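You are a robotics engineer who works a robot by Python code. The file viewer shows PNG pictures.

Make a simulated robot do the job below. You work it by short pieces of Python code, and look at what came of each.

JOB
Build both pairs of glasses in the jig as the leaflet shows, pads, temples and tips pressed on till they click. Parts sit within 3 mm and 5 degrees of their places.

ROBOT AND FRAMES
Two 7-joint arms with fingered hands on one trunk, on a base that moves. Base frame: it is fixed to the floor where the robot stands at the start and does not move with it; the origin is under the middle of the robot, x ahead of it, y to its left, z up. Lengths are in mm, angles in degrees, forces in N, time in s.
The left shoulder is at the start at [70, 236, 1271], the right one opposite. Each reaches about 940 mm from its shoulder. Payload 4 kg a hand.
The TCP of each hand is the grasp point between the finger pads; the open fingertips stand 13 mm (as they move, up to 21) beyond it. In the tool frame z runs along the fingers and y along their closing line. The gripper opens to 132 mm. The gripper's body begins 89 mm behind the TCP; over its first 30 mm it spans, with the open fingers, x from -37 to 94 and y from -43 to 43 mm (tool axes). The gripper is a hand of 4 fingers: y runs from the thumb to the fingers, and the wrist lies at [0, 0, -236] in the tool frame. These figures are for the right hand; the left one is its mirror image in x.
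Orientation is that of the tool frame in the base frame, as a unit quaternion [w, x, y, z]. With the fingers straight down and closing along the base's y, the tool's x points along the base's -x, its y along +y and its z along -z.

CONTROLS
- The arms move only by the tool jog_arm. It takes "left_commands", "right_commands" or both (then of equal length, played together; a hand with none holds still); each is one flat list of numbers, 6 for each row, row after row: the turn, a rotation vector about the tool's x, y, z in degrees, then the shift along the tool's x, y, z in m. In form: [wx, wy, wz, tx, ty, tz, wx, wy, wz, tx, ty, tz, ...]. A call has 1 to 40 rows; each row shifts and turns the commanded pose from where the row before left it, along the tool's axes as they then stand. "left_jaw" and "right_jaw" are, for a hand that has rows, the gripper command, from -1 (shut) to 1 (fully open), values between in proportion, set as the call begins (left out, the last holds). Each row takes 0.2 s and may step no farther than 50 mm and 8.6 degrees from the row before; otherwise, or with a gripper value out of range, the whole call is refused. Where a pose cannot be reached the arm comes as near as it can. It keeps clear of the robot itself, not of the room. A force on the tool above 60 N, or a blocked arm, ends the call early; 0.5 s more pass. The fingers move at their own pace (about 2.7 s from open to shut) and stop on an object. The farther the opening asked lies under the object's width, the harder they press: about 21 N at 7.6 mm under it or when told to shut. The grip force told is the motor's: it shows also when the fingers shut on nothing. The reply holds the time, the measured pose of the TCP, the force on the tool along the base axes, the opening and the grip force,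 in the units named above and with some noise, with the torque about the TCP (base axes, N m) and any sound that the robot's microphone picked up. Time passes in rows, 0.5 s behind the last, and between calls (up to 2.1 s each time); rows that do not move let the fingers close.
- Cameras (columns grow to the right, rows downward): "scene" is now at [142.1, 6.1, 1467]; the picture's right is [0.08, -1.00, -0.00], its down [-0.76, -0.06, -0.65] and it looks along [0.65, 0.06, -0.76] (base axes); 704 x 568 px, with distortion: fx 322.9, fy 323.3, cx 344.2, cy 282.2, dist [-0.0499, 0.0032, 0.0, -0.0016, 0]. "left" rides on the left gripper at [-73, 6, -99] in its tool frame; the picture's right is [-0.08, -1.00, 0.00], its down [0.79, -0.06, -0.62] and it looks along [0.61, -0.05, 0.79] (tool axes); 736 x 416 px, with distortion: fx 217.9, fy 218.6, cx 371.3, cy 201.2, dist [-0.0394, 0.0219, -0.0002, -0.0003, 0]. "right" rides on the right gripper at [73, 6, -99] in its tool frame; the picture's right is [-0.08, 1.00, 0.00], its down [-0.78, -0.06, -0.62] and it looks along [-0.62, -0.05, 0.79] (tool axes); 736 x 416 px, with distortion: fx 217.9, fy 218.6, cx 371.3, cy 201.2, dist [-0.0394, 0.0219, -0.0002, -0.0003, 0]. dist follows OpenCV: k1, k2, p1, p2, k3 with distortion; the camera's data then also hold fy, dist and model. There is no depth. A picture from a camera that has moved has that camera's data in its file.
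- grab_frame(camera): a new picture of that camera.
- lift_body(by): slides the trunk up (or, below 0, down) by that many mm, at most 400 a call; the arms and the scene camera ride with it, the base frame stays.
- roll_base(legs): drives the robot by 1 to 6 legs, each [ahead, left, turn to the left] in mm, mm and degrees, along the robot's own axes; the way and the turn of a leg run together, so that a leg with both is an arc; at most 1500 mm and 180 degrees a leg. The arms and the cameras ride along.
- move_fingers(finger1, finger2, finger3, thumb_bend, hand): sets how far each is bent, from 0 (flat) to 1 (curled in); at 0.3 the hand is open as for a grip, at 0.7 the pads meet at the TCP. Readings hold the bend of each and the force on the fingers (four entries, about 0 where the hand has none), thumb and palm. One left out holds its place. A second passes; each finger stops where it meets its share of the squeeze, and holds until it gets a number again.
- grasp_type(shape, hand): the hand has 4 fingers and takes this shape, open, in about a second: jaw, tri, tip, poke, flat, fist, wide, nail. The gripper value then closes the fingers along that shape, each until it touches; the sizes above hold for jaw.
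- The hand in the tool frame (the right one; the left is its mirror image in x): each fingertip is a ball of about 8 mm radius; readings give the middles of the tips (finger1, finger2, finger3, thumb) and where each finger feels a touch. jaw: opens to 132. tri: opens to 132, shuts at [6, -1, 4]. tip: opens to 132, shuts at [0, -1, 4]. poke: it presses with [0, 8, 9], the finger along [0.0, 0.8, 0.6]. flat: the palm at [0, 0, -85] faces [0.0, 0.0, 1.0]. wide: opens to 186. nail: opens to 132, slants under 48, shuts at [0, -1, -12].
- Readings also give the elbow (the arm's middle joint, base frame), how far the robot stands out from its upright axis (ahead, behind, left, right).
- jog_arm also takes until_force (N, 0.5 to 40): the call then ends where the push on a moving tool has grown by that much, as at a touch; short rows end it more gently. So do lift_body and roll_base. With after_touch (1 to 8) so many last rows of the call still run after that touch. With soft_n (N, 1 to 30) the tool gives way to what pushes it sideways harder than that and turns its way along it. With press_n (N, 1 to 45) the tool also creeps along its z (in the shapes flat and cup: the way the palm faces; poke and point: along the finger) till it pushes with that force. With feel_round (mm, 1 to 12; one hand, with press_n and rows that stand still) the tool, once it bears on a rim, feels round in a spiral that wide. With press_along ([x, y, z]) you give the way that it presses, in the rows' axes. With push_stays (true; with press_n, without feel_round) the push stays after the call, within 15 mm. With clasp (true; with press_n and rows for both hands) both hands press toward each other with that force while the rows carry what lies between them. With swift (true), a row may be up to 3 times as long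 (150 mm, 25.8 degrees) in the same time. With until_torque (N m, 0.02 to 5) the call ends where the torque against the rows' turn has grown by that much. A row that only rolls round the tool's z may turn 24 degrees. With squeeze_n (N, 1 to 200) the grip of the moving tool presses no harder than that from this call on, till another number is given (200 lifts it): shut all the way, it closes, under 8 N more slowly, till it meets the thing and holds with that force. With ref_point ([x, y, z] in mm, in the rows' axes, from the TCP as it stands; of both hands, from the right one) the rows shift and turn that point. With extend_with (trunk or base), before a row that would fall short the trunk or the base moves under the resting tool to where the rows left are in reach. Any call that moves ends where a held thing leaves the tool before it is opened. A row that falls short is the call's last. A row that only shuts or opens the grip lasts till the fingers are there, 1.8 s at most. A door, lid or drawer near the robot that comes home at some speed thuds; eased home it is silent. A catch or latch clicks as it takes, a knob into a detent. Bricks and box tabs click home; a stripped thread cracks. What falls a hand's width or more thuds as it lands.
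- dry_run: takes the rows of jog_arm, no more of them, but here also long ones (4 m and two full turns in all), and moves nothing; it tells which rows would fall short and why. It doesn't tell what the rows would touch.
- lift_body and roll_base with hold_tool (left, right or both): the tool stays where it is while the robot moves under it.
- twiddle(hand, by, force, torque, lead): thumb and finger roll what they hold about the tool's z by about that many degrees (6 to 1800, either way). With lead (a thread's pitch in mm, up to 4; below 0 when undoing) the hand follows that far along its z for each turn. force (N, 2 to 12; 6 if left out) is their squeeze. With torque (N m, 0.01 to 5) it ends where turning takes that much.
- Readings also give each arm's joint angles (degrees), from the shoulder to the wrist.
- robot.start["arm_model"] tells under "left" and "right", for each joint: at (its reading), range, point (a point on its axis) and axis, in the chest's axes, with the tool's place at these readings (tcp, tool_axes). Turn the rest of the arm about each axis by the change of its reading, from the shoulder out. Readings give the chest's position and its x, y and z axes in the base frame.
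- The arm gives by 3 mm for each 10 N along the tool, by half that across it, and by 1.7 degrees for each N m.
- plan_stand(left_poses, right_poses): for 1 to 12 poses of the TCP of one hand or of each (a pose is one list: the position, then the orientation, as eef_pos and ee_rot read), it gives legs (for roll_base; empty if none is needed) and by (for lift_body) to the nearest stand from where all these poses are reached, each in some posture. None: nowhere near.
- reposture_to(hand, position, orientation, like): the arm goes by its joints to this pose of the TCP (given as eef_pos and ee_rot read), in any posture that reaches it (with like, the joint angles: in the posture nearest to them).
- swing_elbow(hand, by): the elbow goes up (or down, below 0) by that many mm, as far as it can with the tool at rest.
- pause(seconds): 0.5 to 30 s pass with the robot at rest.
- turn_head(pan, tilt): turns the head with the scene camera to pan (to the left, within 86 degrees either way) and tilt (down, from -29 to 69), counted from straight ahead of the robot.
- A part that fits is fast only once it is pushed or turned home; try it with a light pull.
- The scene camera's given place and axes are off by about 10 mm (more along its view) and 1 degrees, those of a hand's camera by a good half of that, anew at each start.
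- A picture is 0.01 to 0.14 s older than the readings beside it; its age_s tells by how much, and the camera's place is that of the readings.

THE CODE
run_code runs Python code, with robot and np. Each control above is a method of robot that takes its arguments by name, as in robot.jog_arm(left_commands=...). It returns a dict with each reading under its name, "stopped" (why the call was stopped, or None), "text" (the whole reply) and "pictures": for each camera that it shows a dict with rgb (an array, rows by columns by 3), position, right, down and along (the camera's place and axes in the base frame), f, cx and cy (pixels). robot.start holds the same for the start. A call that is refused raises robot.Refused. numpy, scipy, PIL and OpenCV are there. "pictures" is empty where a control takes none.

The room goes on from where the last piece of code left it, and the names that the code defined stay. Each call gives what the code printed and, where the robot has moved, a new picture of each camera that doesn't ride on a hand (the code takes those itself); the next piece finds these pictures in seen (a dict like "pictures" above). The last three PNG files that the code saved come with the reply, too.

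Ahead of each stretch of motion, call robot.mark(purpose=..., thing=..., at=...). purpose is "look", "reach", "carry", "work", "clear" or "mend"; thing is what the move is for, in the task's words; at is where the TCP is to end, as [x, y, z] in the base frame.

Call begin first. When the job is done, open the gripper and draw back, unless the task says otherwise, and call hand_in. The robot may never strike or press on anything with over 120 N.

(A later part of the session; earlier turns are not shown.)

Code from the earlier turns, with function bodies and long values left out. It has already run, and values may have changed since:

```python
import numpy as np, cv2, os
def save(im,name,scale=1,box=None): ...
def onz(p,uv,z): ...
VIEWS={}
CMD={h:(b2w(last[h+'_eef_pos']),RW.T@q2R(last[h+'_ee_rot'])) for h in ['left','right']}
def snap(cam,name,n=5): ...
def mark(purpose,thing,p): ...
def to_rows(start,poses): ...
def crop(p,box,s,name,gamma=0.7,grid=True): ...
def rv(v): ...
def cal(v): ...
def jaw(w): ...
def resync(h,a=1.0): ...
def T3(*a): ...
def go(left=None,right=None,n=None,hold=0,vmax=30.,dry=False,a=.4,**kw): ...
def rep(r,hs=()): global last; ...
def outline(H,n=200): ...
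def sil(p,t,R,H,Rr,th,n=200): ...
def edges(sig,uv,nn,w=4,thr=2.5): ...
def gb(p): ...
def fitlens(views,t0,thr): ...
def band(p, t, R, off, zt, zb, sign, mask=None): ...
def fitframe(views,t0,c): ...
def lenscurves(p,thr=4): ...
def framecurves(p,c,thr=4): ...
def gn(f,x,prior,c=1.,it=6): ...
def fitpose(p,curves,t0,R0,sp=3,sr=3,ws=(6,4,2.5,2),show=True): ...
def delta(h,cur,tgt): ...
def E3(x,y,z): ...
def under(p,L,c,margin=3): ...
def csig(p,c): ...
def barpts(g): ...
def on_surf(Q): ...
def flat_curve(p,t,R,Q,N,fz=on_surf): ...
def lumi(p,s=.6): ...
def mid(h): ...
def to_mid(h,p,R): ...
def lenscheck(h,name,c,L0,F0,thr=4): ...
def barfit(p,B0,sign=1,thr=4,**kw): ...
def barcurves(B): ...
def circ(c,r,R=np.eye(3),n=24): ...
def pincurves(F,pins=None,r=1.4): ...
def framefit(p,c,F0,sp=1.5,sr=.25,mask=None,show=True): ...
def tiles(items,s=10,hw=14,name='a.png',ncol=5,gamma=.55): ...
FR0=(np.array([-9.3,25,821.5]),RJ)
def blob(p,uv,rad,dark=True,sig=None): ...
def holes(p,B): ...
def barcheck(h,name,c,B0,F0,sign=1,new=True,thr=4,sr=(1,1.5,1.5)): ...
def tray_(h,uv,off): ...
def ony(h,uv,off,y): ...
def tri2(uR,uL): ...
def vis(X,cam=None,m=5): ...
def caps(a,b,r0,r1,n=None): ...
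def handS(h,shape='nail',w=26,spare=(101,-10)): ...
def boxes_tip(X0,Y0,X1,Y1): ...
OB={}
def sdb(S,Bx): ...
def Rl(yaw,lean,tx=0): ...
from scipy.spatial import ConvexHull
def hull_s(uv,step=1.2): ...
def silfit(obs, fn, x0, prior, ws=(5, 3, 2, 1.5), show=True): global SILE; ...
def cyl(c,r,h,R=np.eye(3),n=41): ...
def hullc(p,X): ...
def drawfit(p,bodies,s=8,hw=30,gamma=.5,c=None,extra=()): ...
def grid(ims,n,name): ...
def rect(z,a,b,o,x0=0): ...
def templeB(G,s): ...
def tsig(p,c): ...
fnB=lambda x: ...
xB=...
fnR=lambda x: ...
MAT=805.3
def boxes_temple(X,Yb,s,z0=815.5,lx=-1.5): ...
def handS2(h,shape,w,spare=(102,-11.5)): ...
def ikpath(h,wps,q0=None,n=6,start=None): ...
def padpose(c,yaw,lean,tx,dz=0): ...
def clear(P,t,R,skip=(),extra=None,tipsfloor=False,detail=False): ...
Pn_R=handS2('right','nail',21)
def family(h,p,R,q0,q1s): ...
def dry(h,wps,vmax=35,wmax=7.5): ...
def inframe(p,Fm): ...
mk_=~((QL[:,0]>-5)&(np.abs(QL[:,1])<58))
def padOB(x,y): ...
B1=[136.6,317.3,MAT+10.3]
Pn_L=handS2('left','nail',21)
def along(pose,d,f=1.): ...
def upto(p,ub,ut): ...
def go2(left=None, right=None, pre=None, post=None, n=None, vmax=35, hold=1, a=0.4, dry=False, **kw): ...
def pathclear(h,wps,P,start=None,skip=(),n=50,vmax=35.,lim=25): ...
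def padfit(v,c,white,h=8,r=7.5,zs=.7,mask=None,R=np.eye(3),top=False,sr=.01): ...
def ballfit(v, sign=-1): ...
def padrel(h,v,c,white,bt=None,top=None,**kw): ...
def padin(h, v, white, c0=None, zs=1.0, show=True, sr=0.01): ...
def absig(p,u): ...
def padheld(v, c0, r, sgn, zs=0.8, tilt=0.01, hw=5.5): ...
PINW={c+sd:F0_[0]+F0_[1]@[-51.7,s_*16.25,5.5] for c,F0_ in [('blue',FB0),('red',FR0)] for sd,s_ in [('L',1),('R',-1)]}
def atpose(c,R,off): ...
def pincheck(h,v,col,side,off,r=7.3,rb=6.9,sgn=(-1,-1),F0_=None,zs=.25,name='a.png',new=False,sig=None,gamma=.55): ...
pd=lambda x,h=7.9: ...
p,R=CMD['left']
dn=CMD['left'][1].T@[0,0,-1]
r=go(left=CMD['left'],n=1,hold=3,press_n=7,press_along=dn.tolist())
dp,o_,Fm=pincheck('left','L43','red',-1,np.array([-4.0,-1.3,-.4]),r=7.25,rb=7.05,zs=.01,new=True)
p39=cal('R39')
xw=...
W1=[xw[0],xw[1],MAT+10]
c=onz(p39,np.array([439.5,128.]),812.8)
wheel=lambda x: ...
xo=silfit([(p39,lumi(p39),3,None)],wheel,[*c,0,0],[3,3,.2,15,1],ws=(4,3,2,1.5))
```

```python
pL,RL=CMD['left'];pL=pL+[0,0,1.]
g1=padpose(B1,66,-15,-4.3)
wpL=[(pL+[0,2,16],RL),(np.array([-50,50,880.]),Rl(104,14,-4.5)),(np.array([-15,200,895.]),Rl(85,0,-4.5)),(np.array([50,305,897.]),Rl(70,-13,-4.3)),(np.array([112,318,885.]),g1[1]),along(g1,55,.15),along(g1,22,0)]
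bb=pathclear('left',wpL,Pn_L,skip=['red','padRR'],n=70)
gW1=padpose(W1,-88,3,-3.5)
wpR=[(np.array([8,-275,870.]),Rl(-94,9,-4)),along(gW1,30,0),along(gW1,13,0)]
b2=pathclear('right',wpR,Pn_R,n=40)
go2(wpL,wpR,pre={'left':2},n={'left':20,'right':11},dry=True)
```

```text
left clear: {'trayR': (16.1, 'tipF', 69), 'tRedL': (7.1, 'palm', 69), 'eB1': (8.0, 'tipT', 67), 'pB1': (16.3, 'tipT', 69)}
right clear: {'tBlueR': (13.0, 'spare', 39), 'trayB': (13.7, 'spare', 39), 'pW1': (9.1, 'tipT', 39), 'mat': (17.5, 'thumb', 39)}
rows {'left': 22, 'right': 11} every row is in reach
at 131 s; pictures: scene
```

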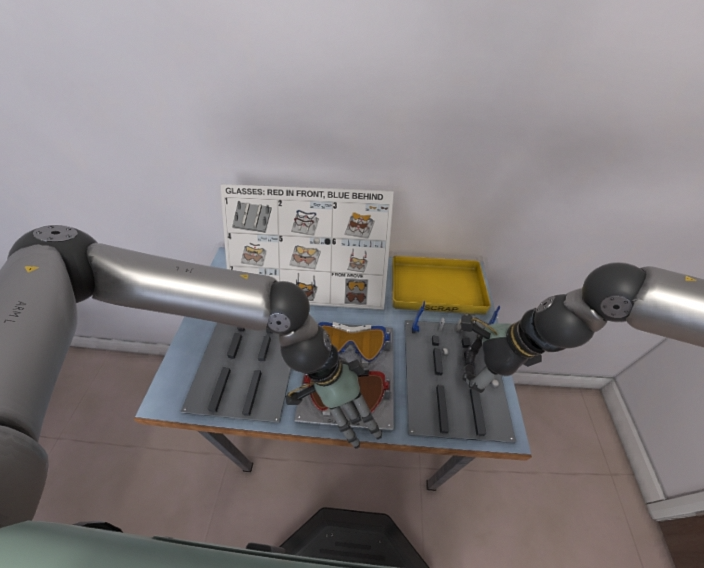

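```python
CMD['left']=(CMD['left'][0]-[0,0,2.0],CMD['left'][1])
wpL=wpL[:-2]+[along(g1,42,.15)]
pathclear('left',wpL,Pn_L,skip=['red','padRR'],n=70)
mark('reach','nose pads',wpL[-1][0])
r=go2(wpL,wpR,pre={'left':2},n={'left':20,'right':11},left_jaw=jaw(21),right_jaw=jaw(21),hold=2,a=.7)
snap('left','L44');crop(VIEWS['L44'],(0,0,736,416),2,'b.png',gamma=.5)
xR_,mR,im1=padrel('right','R40',[*W1[:2],805.6],True);xL_,mL,im2=padrel('left','L44',[*B1[:2],805.6],False)
grid([im1,im2],2,'a.png')
```

```text
left clear: {'tRedL': (15.1, 'spare', 69), 'eB1': (10.6, 'tipT', 69)}
rows {'left': 22, 'right': 11} every row is in reach
t 136.5 stopped None
  err [ 0.1 -0.8  1.1] [-0.2 -0.2 -0.2]
  left [135.6 318.5 847.6] [ 65.8  -4.5 -15.2] F [0.5 0.5 0.8] w 21.1 g 0.0 ff [0.0, 0.1, 0.0, 0.0, 0.0, 0.0] q [  98.   31. -128.   81.  -68.   -0.  -65.]
    tips [ -0.5  17.8 -11.6  -0.1 -20.4 -13.3] W [119.2 323.1 860.2 153.7 306.7 858.8] spare [100.9 -11.2 102.8 -11.9]
  err [ 0.5 -0.7 -0.8] [-0.1  0.2  0.1]
  right [  13.6 -300.9  815.9] [-88.1  -3.3   3.1] F [-0.2 -0.1 -0.8] w 19.9 g 0.1 ff [0.1, 0.0, 0.0, 0.0, 0.0, 0.1] q [  88.   55. -114.  108.  -61.  -10.  139.]
    tips [  0.1  17.6 -11.1   0.4 -19.9 -13.5] W [  30.6 -300.8  828.    -7.  -301.9  828.2] spare [102.  -11.6 102.1 -12.1]
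[  11.06 -301.35  805.56    7.46    0.      0.      0.  ] medres 0.1 [68] sd [0.13 0.46 0.66 0.08 0.01 0.01 0.01]
right balls-pad [ 21.3   0.4  22.5 -16.9  -0.9  22.7] mid off [ 2.7 -0.2] along pinch 2.72 across -0.31
[137.11 317.25 805.59   7.2   -0.    -0.     0.  ] medres 0.15 [45] sd [0.2  0.26 0.69 0.1  0.01 0.01 0.01]
left balls-pad [-19.1   6.2  54.7  17.   -8.6  53.8] mid off [-1.6 -1. ] along pinch 1.03 across 1.52
at 137 s; pictures: scene, b.png, a.png
```

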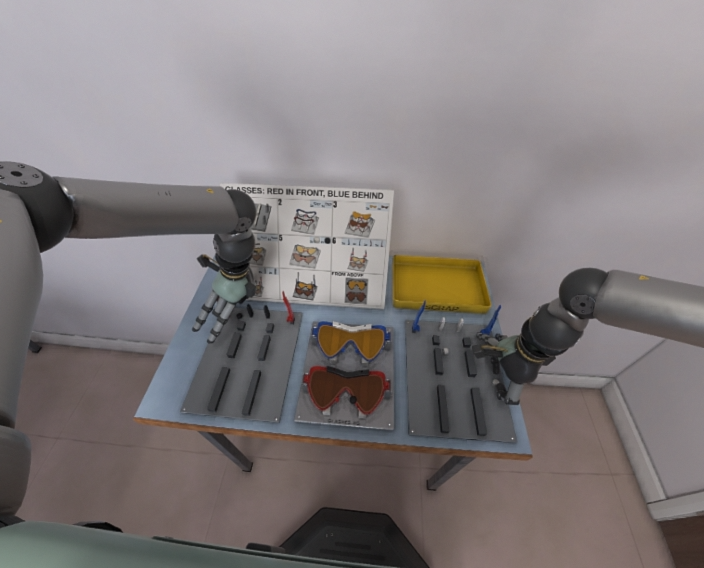

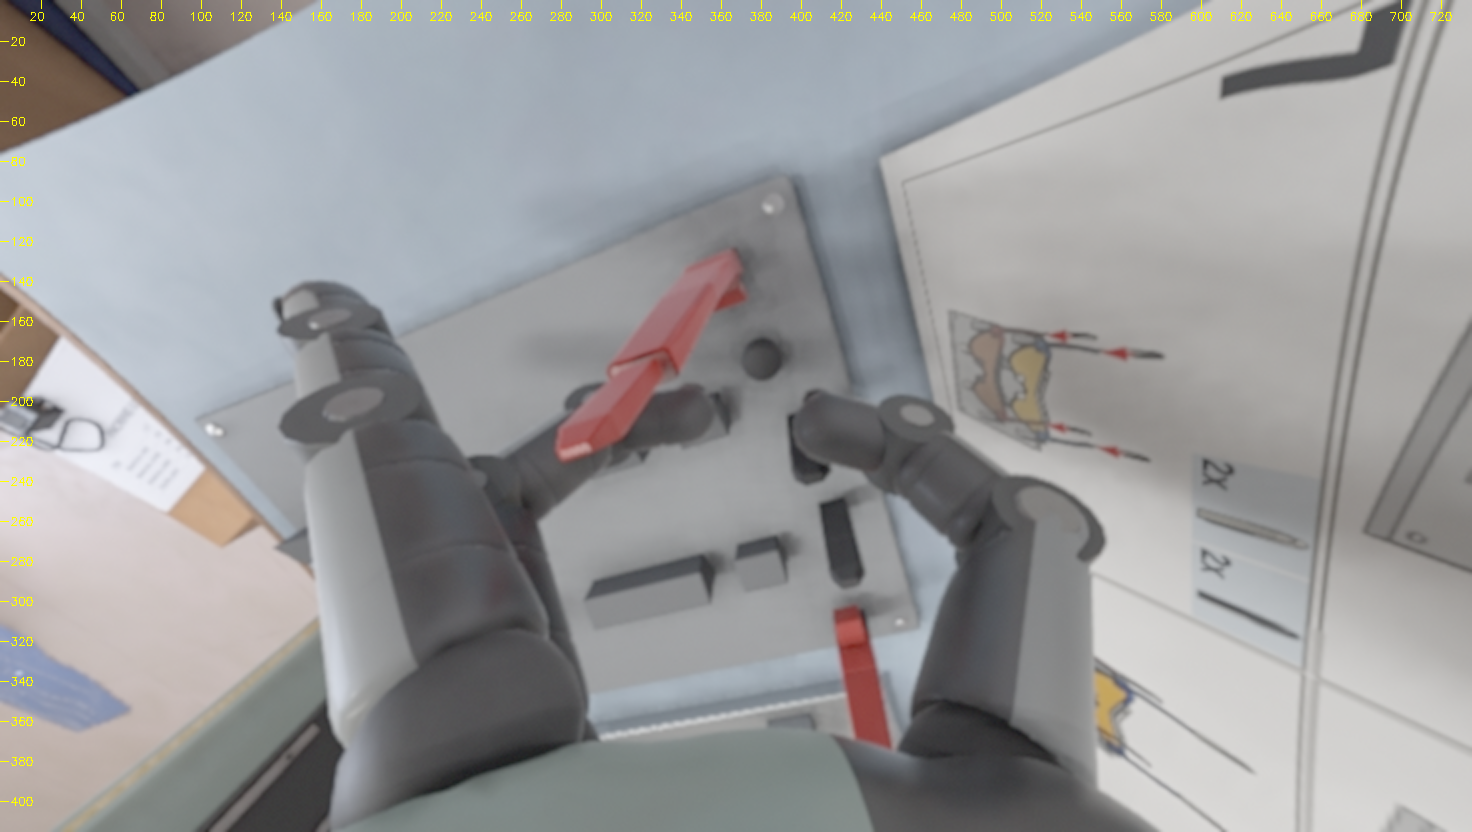

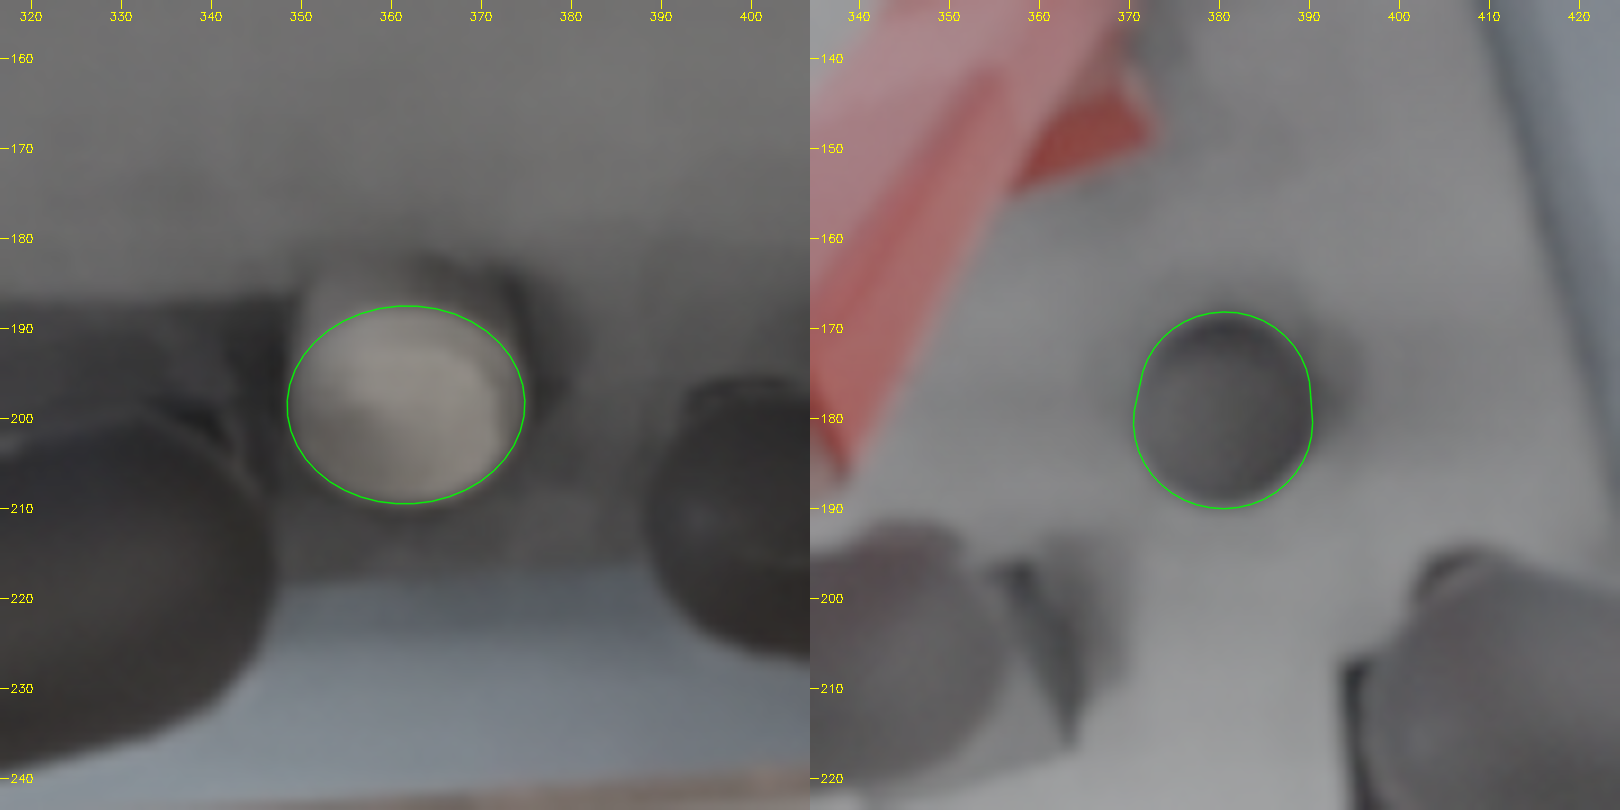

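```python
PROF=[(7.25,0),(7.3,5.9),(6.3,7.3),(3.6,8.2)]
def padB(c,R=np.eye(3),k=1.): return np.vstack([circ(np.array(c)+R[:,2]*z,r_*k,R,41)[:-1] for r_,z in PROF])
pd=lambda x:[padB(x[:3],rv(x[4:7]),x[3]/7.3)]
def padrel(h,v,c,white,bt=None,new=True,near=True,zs=.5):
    if new: snap(h,v)
    p=cal(v);t,R=p['tool'];sg=lumi(p)*(1 if white else -1)
    x=silfit([(p,sg,2,None if near else (lambda q,Nn,X:Nn[:,1]>-.5))],pd,[*c,7.4 if white else 7.25,0,0,0],[3,3,zs,.15,.01,.01,.01],ws=(5,3,2,1.5))
    if bt is None: bt=ballfit(v)
    d=t+bt@R.T-x[:3];m=d.mean(0);y=R[:,1]*[1,1,0];y/=np.linalg.norm(y);m=m+.55*y;xx=R[:,0]*[1,1,0];xx/=np.linalg.norm(xx)
    print(h,'balls-pad',d.ravel(),'mid off',m[:2],'along pinch',round(m@y,2),'tool x',round(m@xx,2),'balls',bt.ravel())
    return x,m,drawfit(p,pd(x),9,45,.7 if white else .45)
xR_,mR,im1=padrel('right','R40',[11,-301.8,805.6],True,new=False,near=False);xL_,mL,im2=padrel('left','L44',[137,317.3,805.6],False,new=False)
grid([im1,im2],2,'a.png')
p=cal('L44');fnL=lambda x:[x[:3]+B_@rv(x[3:6]).T for B_ in templeB(xB[6:],-1)]
xL=silfit([(p,tsig(p,'red'),3,None)]+[(cal(v),tsig(cal(v),'red'),3,None) for v in ['L12','L27']],fnL,[134.3,352.7,815.5,0,-1,0],[2,2,1,2,2,3],ws=(6,4,3,2))
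save(drawfit(p,fnL(xL),6,65,.6),'b.png');print('top',fnL(xL)[3][-4:].mean(0))
print('ear',T3(('L44',(395,207.5)),('L27',(458.7,158.5))))
```

```text
[  10.94 -302.87  805.64    7.43   -0.      0.      0.  ] medres 0.06 [45] sd [0.14 0.4  0.49 0.11 0.01 0.01 0.01]
right balls-pad [ 21.4   1.9  22.4 -16.8   0.6  22.6] mid off [2.8 1.3] along pinch 2.89 tool x 1.2 balls [ -0.   19.4 -11.1   0.  -18.8 -13.5]
[136.99 316.96 805.67   7.37   0.    -0.     0.  ] medres 0.14 [43] sd [0.19 0.22 0.5  0.1  0.01 0.01 0.01]
left balls-pad [-19.    6.5  54.6  17.1  -8.3  53.7] mid off [-1.4 -0.7] along pinch 1.04 tool x 1.23 balls [ -0.4  19.  -11.6  -2.1 -19.9 -13.3]

Python died in this piece (out of memory, or a crash in a library). The names are as they were before it; the robot is as its last call left it.
at 137 s; pictures: a.png
```

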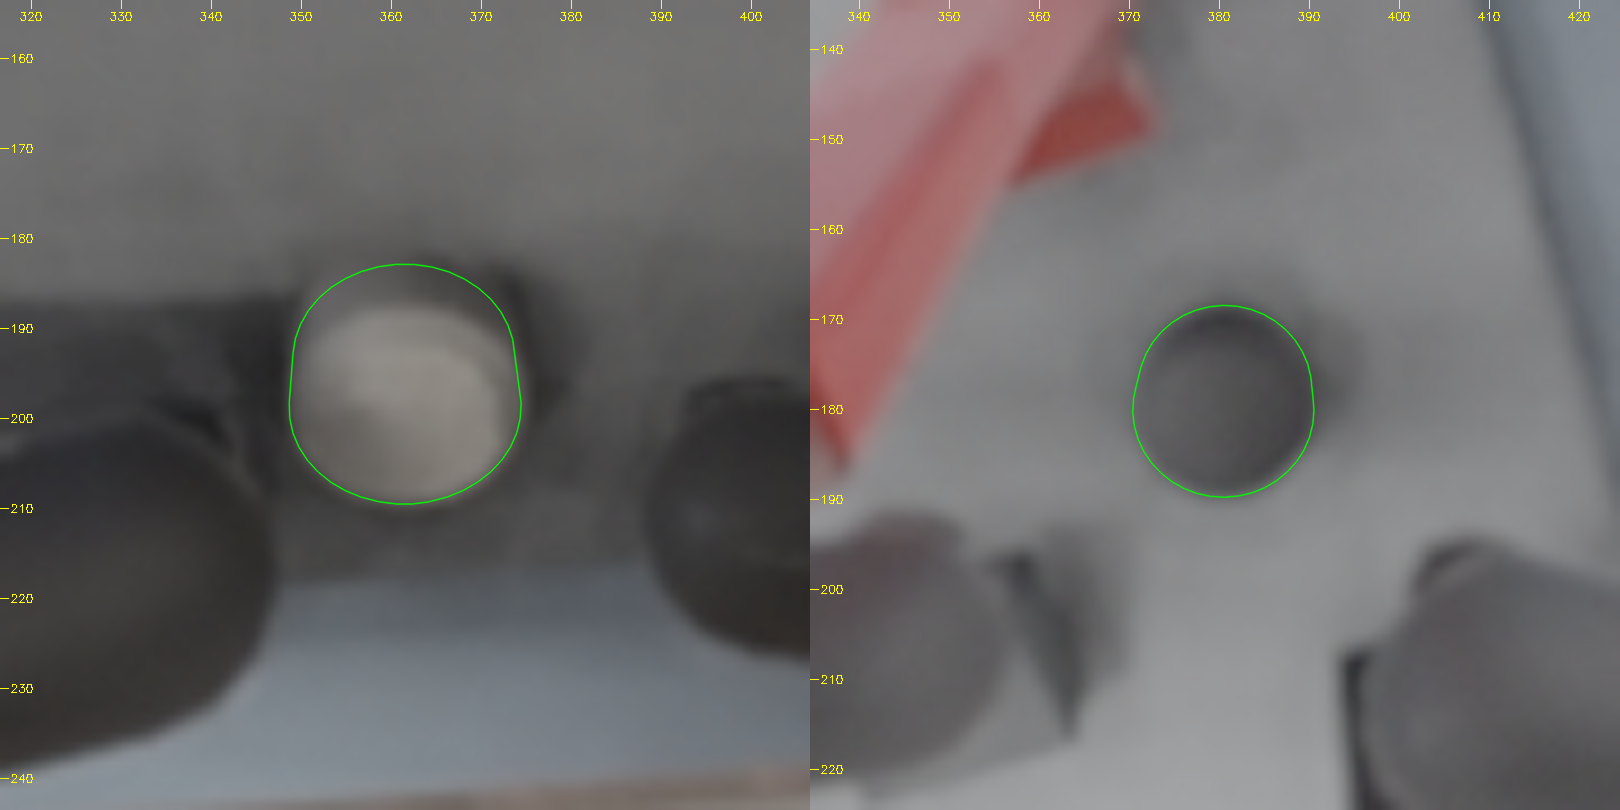

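```python
def hull_s(uv,step=1.2):
    v=ConvexHull(uv).vertices;I=[];J=[];U=[];Nn=[]
    for a,b in zip(v,np.roll(v,-1)):
        d=uv[b]-uv[a];L=np.linalg.norm(d);n=min(300,max(1,int(round(L/step))))
        for k in range(n): I.append(a);J.append(b);U.append((k+.5)/n);Nn.append([d[1]/L,-d[0]/L])
    return np.array(I),np.array(J),np.array(U)[:,None],np.array(Nn)
PROF=[(7.25,0),(7.3,5.9),(6.3,7.3),(3.6,8.2)]
def padB(c,R=np.eye(3),k=1.): return np.vstack([circ(np.array(c)+R[:,2]*z,r_*k,R,41)[:-1] for r_,z in PROF])
pd=lambda x:[padB(x[:3],rv(x[4:7]),x[3]/7.3)]
def padrel(h,v,c,white,bt=None,new=True,near=True,zs=.5):
    if new: snap(h,v)
    p=cal(v);t,R=p['tool'];sg=lumi(p)*(1 if white else -1)
    x=silfit([(p,sg,2,None if near else (lambda q,Nn,X:Nn[:,1]>-.5))],pd,[*c,7.4 if white else 7.3,0,0,0],[3,3,zs,.15,.01,.01,.01],ws=(5,3,2,1.5))
    if bt is None: bt=ballfit(v)
    d=t+bt@R.T-x[:3];m=d.mean(0);y=R[:,1]*[1,1,0];y/=np.linalg.norm(y);m=m+.55*y;xx=R[:,0]*[1,1,0];xx/=np.linalg.norm(xx)
    print(h,'balls-pad',d.ravel(),'mid off',m[:2],'along pinch',round(m@y,2),'tool x',round(m@xx,2),'balls',bt.ravel())
    return x,m,drawfit(p,pd(x),9,45,.7 if white else .45)
btL=np.array([[-.4,19,-11.6],[.3,-19.9,-13.3]])
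xR_,mR,im1=padrel('right','R40',[11,-301.8,805.6],True,new=False,near=False);xL_,mL,im2=padrel('left','L44',[137,317.3,805.6],False,new=False,bt=btL)
p=cal('L44');fnL=lambda x:[x[:3]+B_@rv(x[3:6]).T for B_ in templeB(xB[6:],-1)]
xL=silfit([(p,tsig(p,'red'),3,None)],fnL,[134.3,352.7,815.5,0,-1,0],[2,2,.7,2,2,3],ws=(8,6,4,3,2))
save(drawfit(p,fnL(xL),6,65,.6),'b.png');print('top',fnL(xL)[3][-4:].mean(0))
```

```text
[  10.94 -302.87  805.64    7.43   -0.      0.      0.  ] medres 0.06 [45] sd [0.14 0.4  0.49 0.11 0.01 0.01 0.01]
right balls-pad [ 21.4   1.9  22.4 -16.8   0.6  22.6] mid off [2.8 1.3] along pinch 2.89 tool x 1.2 balls [ -0.   19.4 -11.1   0.  -18.8 -13.5]
[137.01 316.95 805.66   7.4    0.    -0.    -0.  ] medres 0.13 [44] sd [0.19 0.22 0.5  0.1  0.01 0.01 0.01]
left balls-pad [-18.9   6.5  54.7  16.1 -10.4  53.1] mid off [-1.9 -1.7] along pinch 1.05 tool x 2.39 balls [ -0.4  19.  -11.6   0.3 -19.9 -13.3]
[134.48 353.28 816.65   0.53  -1.93  -6.69] medres 0.44 [34, 24, 88, 89, 21, 3] sd [0.15 0.12 0.47 0.12 0.16 0.81]
top [130.  346.9 929.7]
at 137 s; pictures: b.png
```

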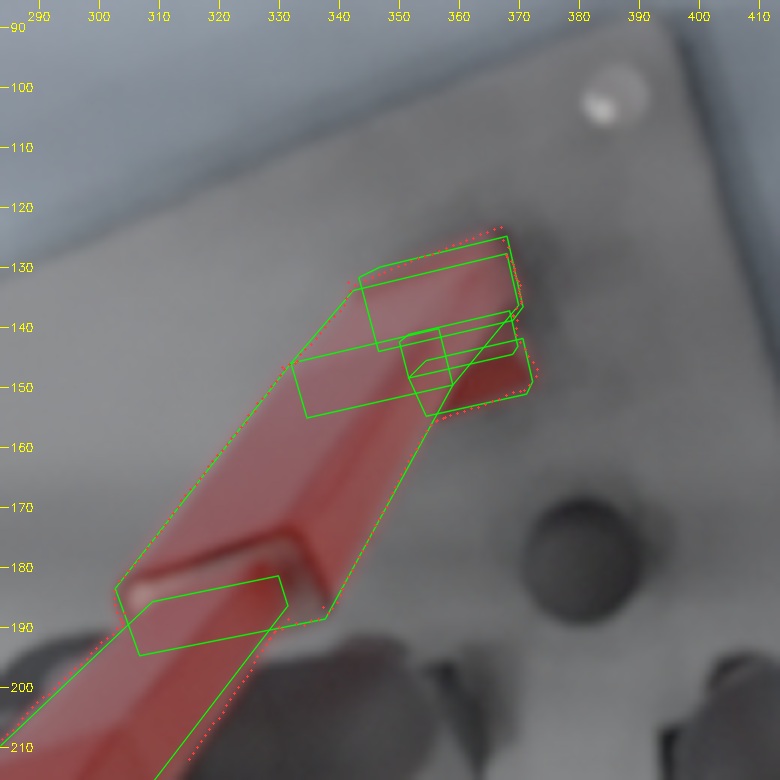

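```python
pL,RL=CMD['left'];pR,RR=CMD['right']
dL=np.array([1.4,.6,0]);dR=np.array([-2.7,-1.4,0])
rowsL=to_rows(CMD['left'],[(pL+dL*u+[0,0,z],RL) for u,z in [(.3,-3),(.7,-8),(1,-13),(1,-18),(1,-23),(1,-28),(1,-33),(1,-37),(1,-40),(1,-41.5),(1,-42.5),(1,-43.3),(1,-44)]]).ravel().tolist()
rowsR=to_rows(CMD['right'],[(pR+dR*u+[0,0,z],RR) for u,z in [(.3,-.5),(.7,-1.5),(1,-3),(1,-4.5),(1,-6),(1,-7.5),(1,-9),(1,-10),(1,-11),(1,-11.8),(1,-12.6),(1,-13.4),(1,-14.2)]]).ravel().tolist()
mark('reach','nose pads',pR+dR+[0,0,-13])
r=robot.jog_arm(left_commands=rowsL,right_commands=rowsR,until_force=1.8);rep(r,('left','right'))
for h in ['left','right']: resync(h,1.);print(r[h+'_finger forces'],r.get(h+'_touch'))
btR=np.array([[0,19.4,-11.1],[0,-18.8,-13.5]])
xR_,mR,im1=padrel('right','R41',xR_[:3],True,near=False,bt=btR);xL_,mL,im2=padrel('left','L45',xL_[:3],False,bt=btL)
grid([im1,im2],2,'a.png');crop(VIEWS['L45'],(0,0,736,416),2,'b.png',gamma=.5)
```

```text
t 139.5 stopped stopped in row 12 (left hand): the force on the tool changed by as much as was asked; the commanded pose now lies on the row's line, as far along as the tool got
  left [136.6 318.6 804.7] [ 65.9  -4.5 -15.1] F [0.5 0.6 0.6] w 21.2 g 0.0
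  right [  10.6 -303.4  803.8] [-88.2  -3.2   3.1] F [-0.5  0.1  0.5] w 20.2 g 0.1
[0.0, 0.0, 0.0, 0.0, 0.1, 0.1] None
[0.0, 0.0, 0.0, 0.1, 0.1, 0.0] None
[  11.01 -303.79  805.81    7.55    0.      0.     -0.  ] medres 0.09 [61] sd [0.1  0.41 0.48 0.09 0.01 0.01 0.01]
right balls-pad [ 18.4   0.4  10.1 -19.9  -1.   10.4] mid off [-0.2 -0.3] along pinch -0.21 tool x -0.25 balls [  0.   19.4 -11.1   0.  -18.8 -13.5]
[136.97 316.86 805.83   7.5    0.    -0.    -0.  ] medres 0.16 [70] sd [0.15 0.22 0.49 0.08 0.01 0.01 0.01]
left balls-pad [-18.    6.7  11.6  17.1 -10.2  10. ] mid off [-0.9 -1.6] along pinch 0.21 tool x 1.81 balls [ -0.4  19.  -11.6   0.3 -19.9 -13.3]
at 140 s; pictures: scene, a.png, b.png
```

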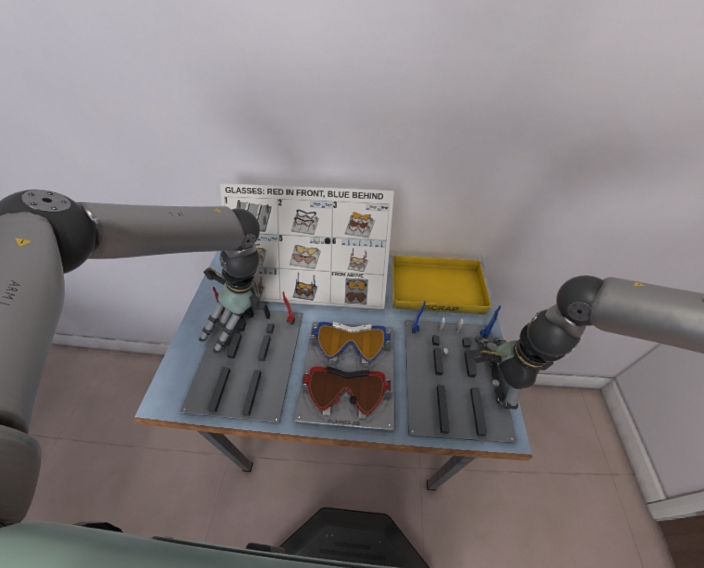

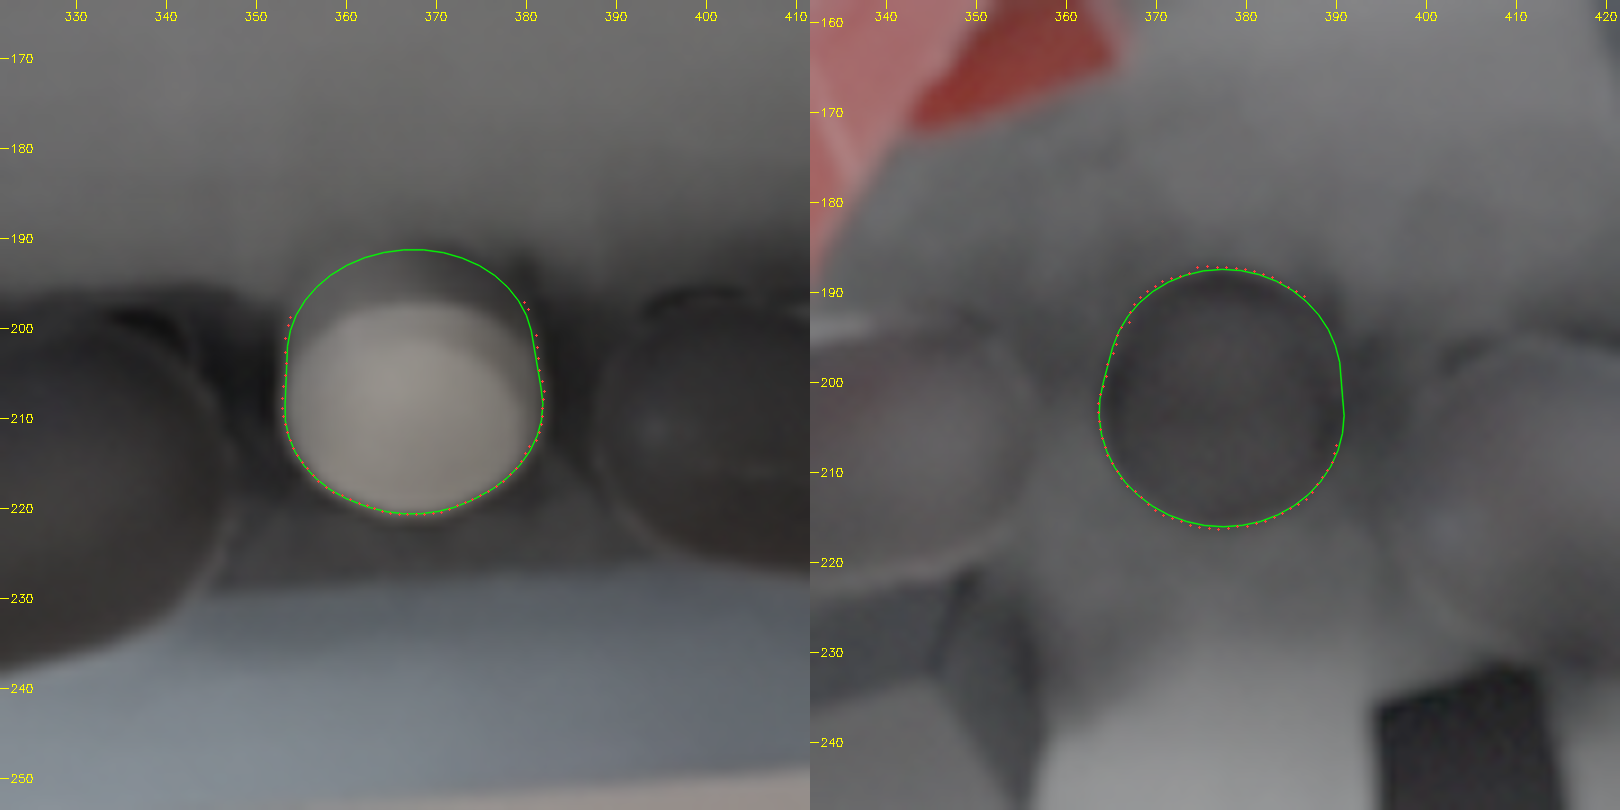

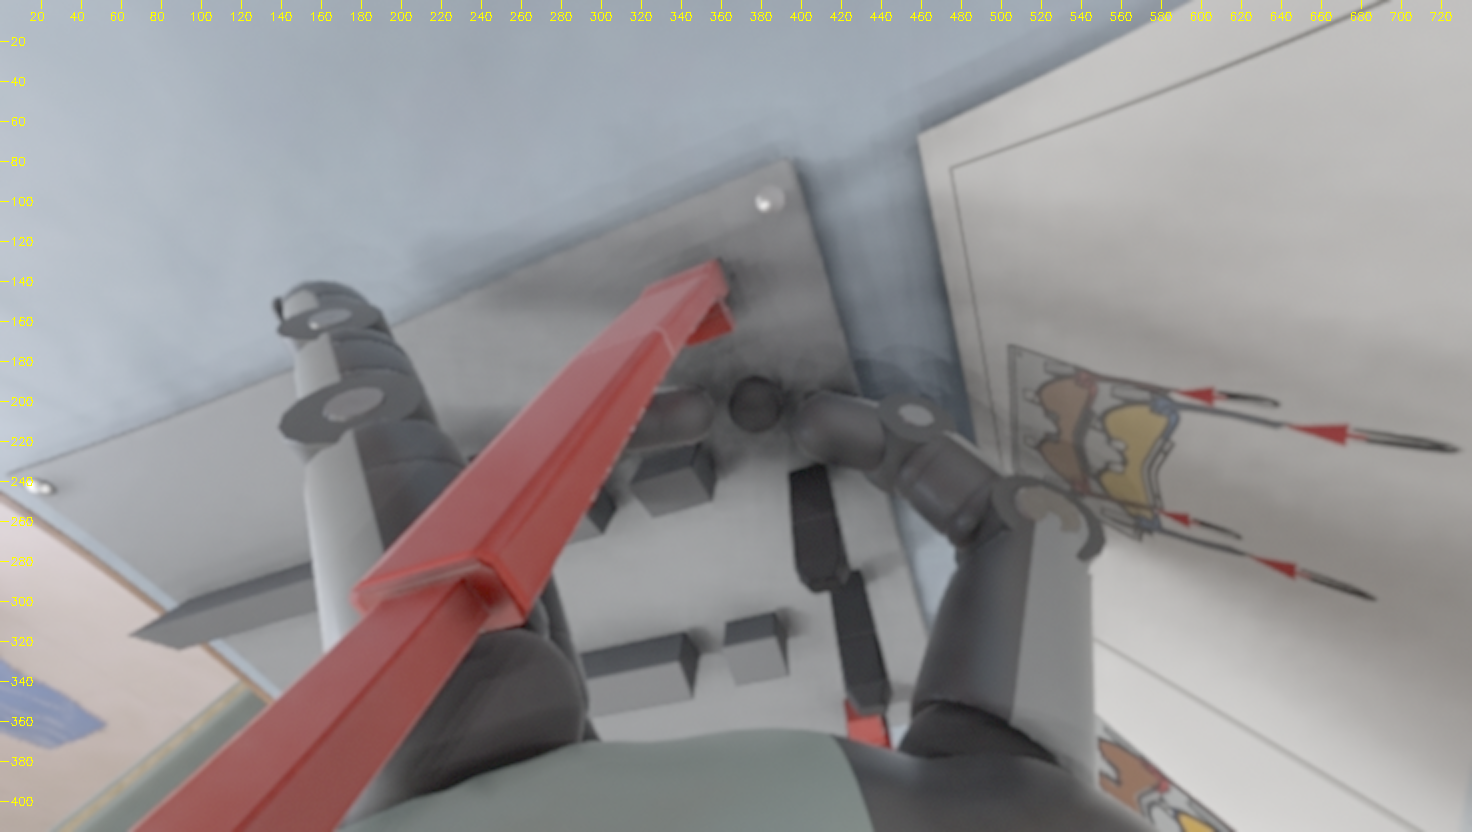

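```python
r=go(left=CMD['left'],right=CMD['right'],n=1,hold=1,press_n=3)
r=go(left=CMD['left'],right=CMD['right'],n=1,hold=4,left_jaw=jaw(3),right_jaw=jaw(3),squeeze_n=6,press_n=3)
for h in ['left','right']: print(r[h+'_bend'],r.get(h+'_touch'))
snap('left','L46');snap('right','R42')
save(np.hstack([crop(VIEWS['R42'],(325,165,415,255),9,None,gamma=.7),crop(VIEWS['L46'],(330,160,420,250),9,None,gamma=.45)]),'a.png')
```

```text
t 140.4 stopped None
  left [136.9 319.6 803.6] [ 65.8  -4.2 -15.2] F [ 0.5 -1.4  3. ] M [-57.  -75.1  20. ] w 21.7 g 0.1 ff [0.0, 0.0, 0.0, 0.1, 3.8, 0.1] q [  91.   31. -125.   75.  -66.   -4.  -68.]
    tips [ -0.5  17.8 -11.6   0.  -20.7 -12.8] W [120.5 324.3 816.2 155.2 307.7 814.4] spare [100.9 -11.2 102.8 -11.9]
  right [  10.9 -302.4  802.4] [-88.2  -3.3   3. ] F [-0.  -0.2  2.2] M [18.3 92.5 10. ] w 20.7 g 0.0 ff [0.0, 0.0, 0.1, 0.0, 3.1, 0.0] q [  86.   54. -115.  108.  -59.  -11.  138.]
    tips [  0.1  17.6 -11.1   0.4 -19.9 -13.5] W [  27.8 -302.3  814.5   -9.7 -303.4  814.8] spare [102.  -11.6 102.1 -12.1]
t 142.5 stopped None
  left [135.7 319.3 803.9] [ 65.8  -4.7 -15.1] F [ 0.  -0.3  3.9] M [ 22.8 137.   10. ] w 9.8 g 5.6 ff [0.1, 4.2, 1.4, 0.0, 4.5, 0.0] q [  90.   30. -125.   75.  -66.   -3.  -68.]
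    tips [  0.3  10.8 -11.1   0.1 -16.  -12.5] W [125.4 320.4 815.4 149.8 309.3 814.6] spare [91.6 -2.6 96.2 -5.1]
  right [  13.  -302.1  803.6] [-88.2  -4.1   3. ] F [ 3.2 -1.   4.9] M [ -11.4 -336.   -10. ] w 9.8 g 5.9 ff [1.9, 4.2, 2.4, 0.1, 5.1, 0.1] q [  86.   55. -115.  108.  -58.  -12.  138.]
    tips [  0.9  12.2 -10.7   0.4 -15.5 -13.3] W [  24.4 -301.4  815.2   -3.4 -302.9  815.8] spare [88.1 -1.3 91.1 -2.8]
[0.11, 0.73, 0.08, 0.9] [None, [0.5, 4.6, -9.0], [25.5, 94.9, 0.8], [0.6, -8.8, -9.3]]
[0.17, 0.73, 0.14, 0.56] [[23.0, 86.6, 4.4], [0.4, 5.9, -8.8], [-22.9, 89.9, 2.6], [-0.6, -8.1, -10.1]]
at 142 s; pictures: scene, a.png
```

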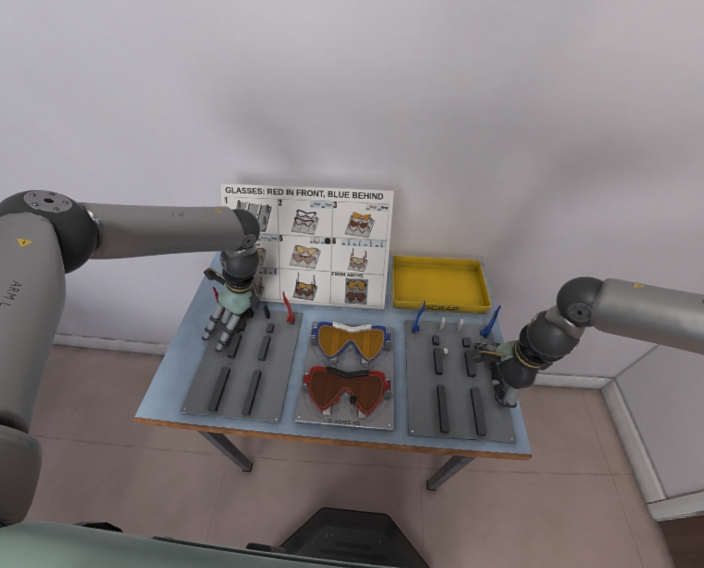

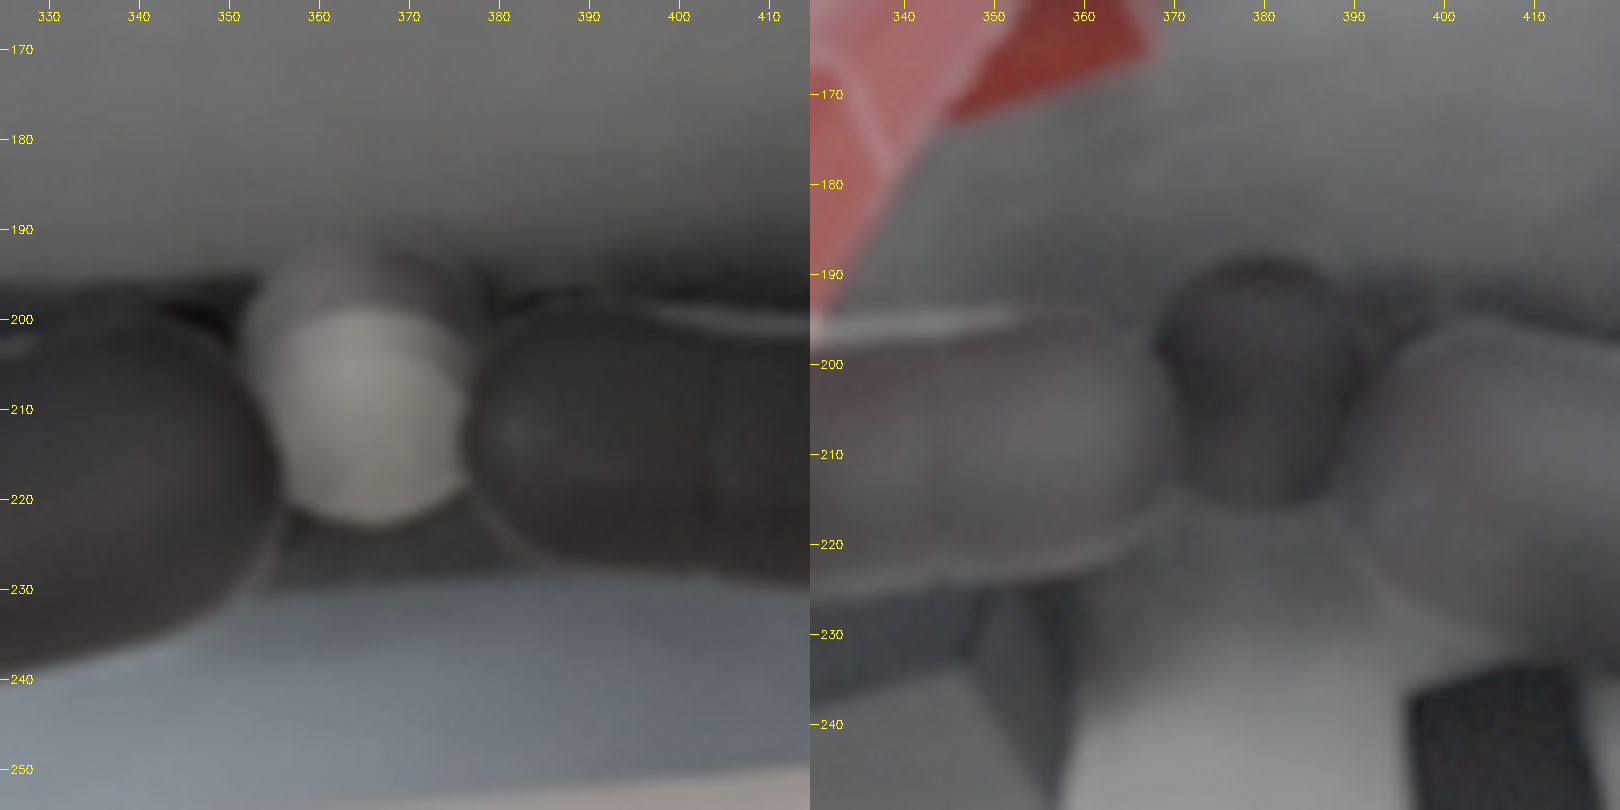

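```python
pL,RL=CMD['left'];pR,RR=CMD['right']
pathclear('left',[along((pL,RL),25,0),along((pL,RL),46,.12)],handS2('left','nail',10,(78,3)),skip=['pB1','mat'],n=20)
mark('carry','nose pads',pR+[0,0,30])
r=go(left=[along((pL,RL),25,0),along((pL,RL),46,.12)],right=along((pR,RR),30,0),n=7,hold=1,a=1.)
for h in ['left','right']: print(r[h+'_bend'],r.get(h+'_touch'))
snap('left','L47');snap('right','R43')
save(np.hstack([crop(VIEWS['R43'],(325,165,415,255),9,None,gamma=.7),crop(VIEWS['L47'],(330,160,420,250),9,None,gamma=.45)]),'a.png')
```

```text
left clear: {'trayR': (1.0, 'spare', 0), 'eB1': (5.9, 'tipT', 0), 'tRedL': (7.5, 'palm', 0)}
t 144.3 stopped None
  err [ 0.6 -0.8 -0.6] [-0.   0.4 -0.1]
  left [136.1 317.  849.3] [ 65.8  -4.3 -15.1] F [ 0.8  1.  -0.5] M [ 5.8 12.9 30. ] w 8.1 g 2.9 ff [0.0, 2.2, 0.2, 0.0, 2.3, 0.1] q [  95.   33. -123.   80.  -71.   -3.  -67.]
    tips [  0.3  10.8 -11.1   0.  -15.7 -13.3] W [125.7 318.2 860.8 149.9 307.  861. ] spare [94.5 -4.4 94.4 -5.8]
  err [-2.5 -0.1 -3.5] [0.  0.9 0. ]
  right [  10.6 -302.2  830.1] [-88.2  -3.2   3.1] F [ 0.3 -0.2  0.2] M [ 2.2 22.2 20. ] w 9.5 g 5.1 ff [0.0, 3.4, 0.0, 0.0, 3.7, 0.0] q [  89.   56. -113.  110.  -63.   -9.  140.]
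    tips [  0.9  12.2 -10.7   0.4 -15.5 -13.3] W [  22.1 -301.5  841.5   -5.6 -303.   842.5] spare [84.7 -0.1 85.   0.5]
[0.09, 0.73, 0.09, 0.9] [None, [-0.5, 4.9, -6.1], None, [-0.2, -8.4, -5.2]]
[0.21, 0.73, 0.2, 0.56] [None, [-0.4, 6.0, -8.3], None, [0.3, -8.1, -8.6]]
at 144 s; pictures: scene, a.png
```

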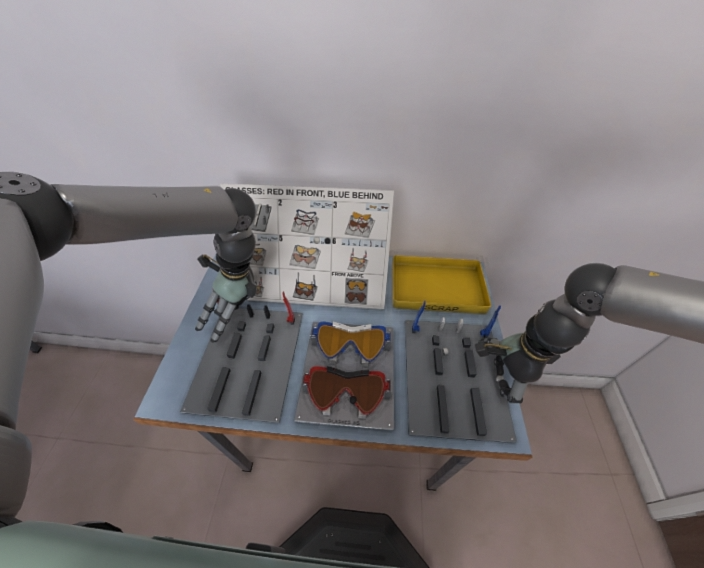

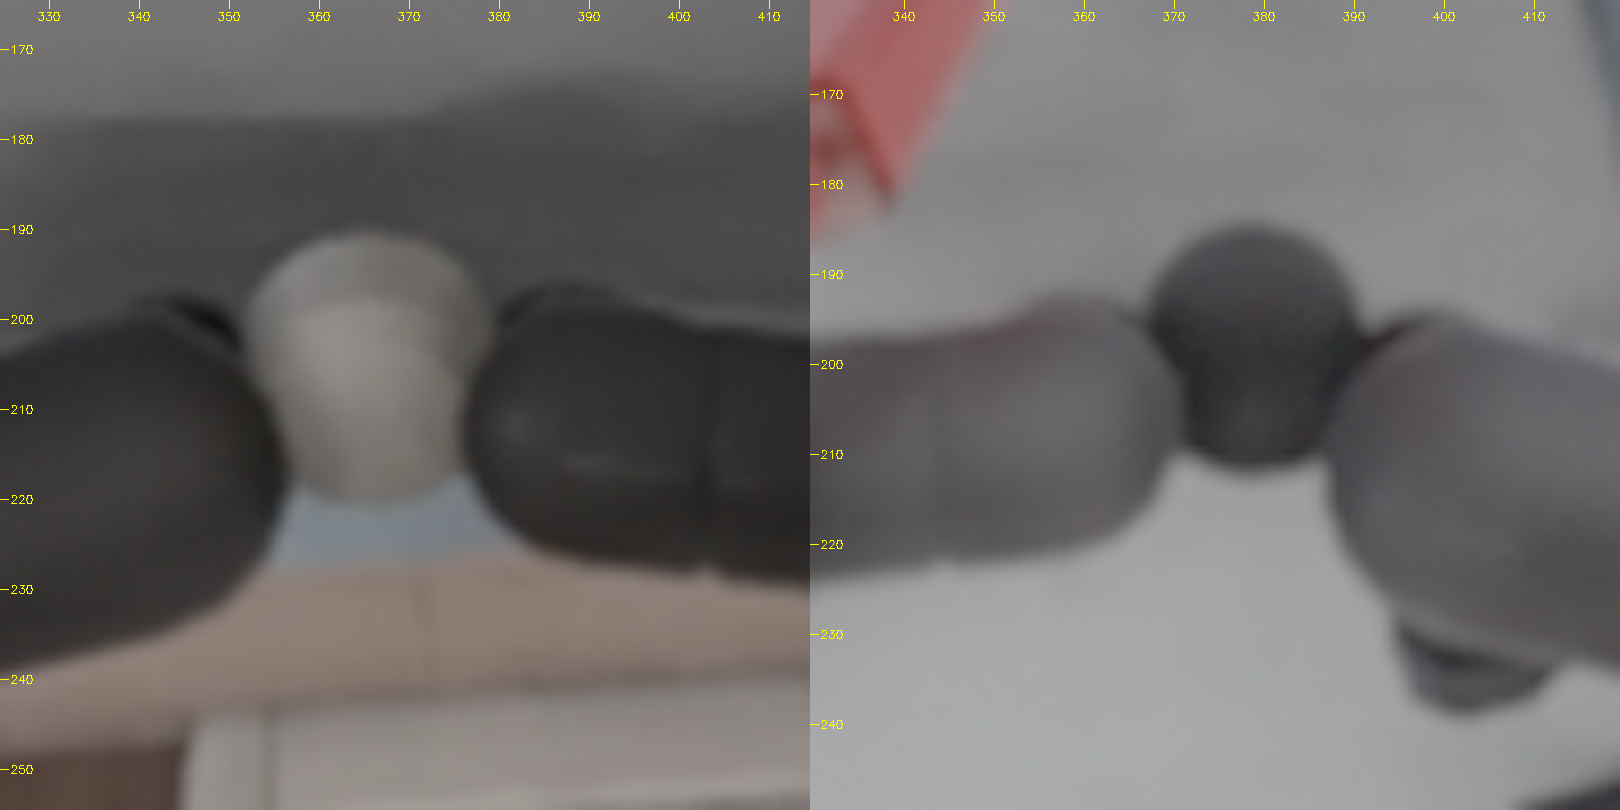

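```python
def held(h,v,white,zs=.5,dz=-11.5,tilt=.01,sg=None,sides=(1,1)):
    p=cal(v);t,R=p['tool'];T=np.array(VIEWS[v]['tips']);c0=t+R@((T[1]+T[3])/2+[0,1.5,0]);c0=c0+R[:,2]*7+[0,0,dz+7*-R[2,2]]
    s=lumi(p)*(1 if white else -1);obs=[(p,s*k2,1.2,lambda q,Nn,X,k=k:(Nn[:,1]*k>(.3 if k<0 else .75))) for k,k2 in zip([-1,1],sides) if k2]
    x=silfit(obs,pd,[*c0,7.45,0,0,0],[2,2,zs,.05,tilt,tilt,.01],ws=(5,3,2,1.5));print(h,'in tool',R.T@(x[:3]-t));return x,R.T@(x[:3]-t),drawfit(p,pd(x),12,30,.7 if white else .45)
x1,offR,im1=held('right','R43',True,dz=-11,sides=(1,-1));x2,offL,im2=held('left','L47',False,dz=-12);grid([im1,im2],2,'a.png')
OB.pop('pW1',None);OB.pop('pB1',None)
Rp=Rl(-86,3,-3.2);pR,RR=CMD['right'];pL,RL=CMD['left']
wpR=[(np.array([2,-285,866.]),RR),(np.array([0,-200,876.]),RR),(np.array([2,-110,880.]),Rp),(np.array([32,-15,878.]),Rp),atpose(PINW['blueL']+[0,-3,32],Rp,offR),atpose(PINW['blueL']+[0,0,12],Rp,offR)]
bb=pathclear('right',wpR,handS2('right','nail',9.5,(84,1)),n=70)
wpL=[(np.array([100,326,848.]),RL),(np.array([62,335,832.]),RL),(np.array([50,338,818.]),RL)]
b2=pathclear('left',wpL,handS2('left','nail',8,(92,-4)),n=40)
go2(wpL,wpR,vmax=28,n={'left':7},dry=True)
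```

```text
[  10.02 -302.58  831.31    7.47   -0.      0.     -0.  ] medres 0.19 [33, 21] sd [0.17 0.33 0.48 0.05 0.01 0.01 0.01]
right in tool [-0.3 -0.5 -1.2]
[137.6  316.29 848.83   7.43  -0.     0.    -0.  ] medres 0.09 [32, 19] sd [0.18 0.2  0.47 0.04 0.01 0.01 0.01]
left in tool [ 0.2 -1.7  0.4]
right clear: {'trayB': (16.1, 'spare', 0), 'mat': (21.3, 'spare', 0), 'blue': (5.8, 'spare', 69), 'red': (16.8, 'thumb', 69)}
left clear: {'eB1': (9.4, 'thumb', 5), 'tRedL': (16.8, 'spare', 0), 'trayR': (4.2, 'thumb', 39), 'mat': (9.2, 'spare', 39)}
rows {'left': 7, 'right': 17} every row is in reach
at 144 s; pictures: scene, a.png
```

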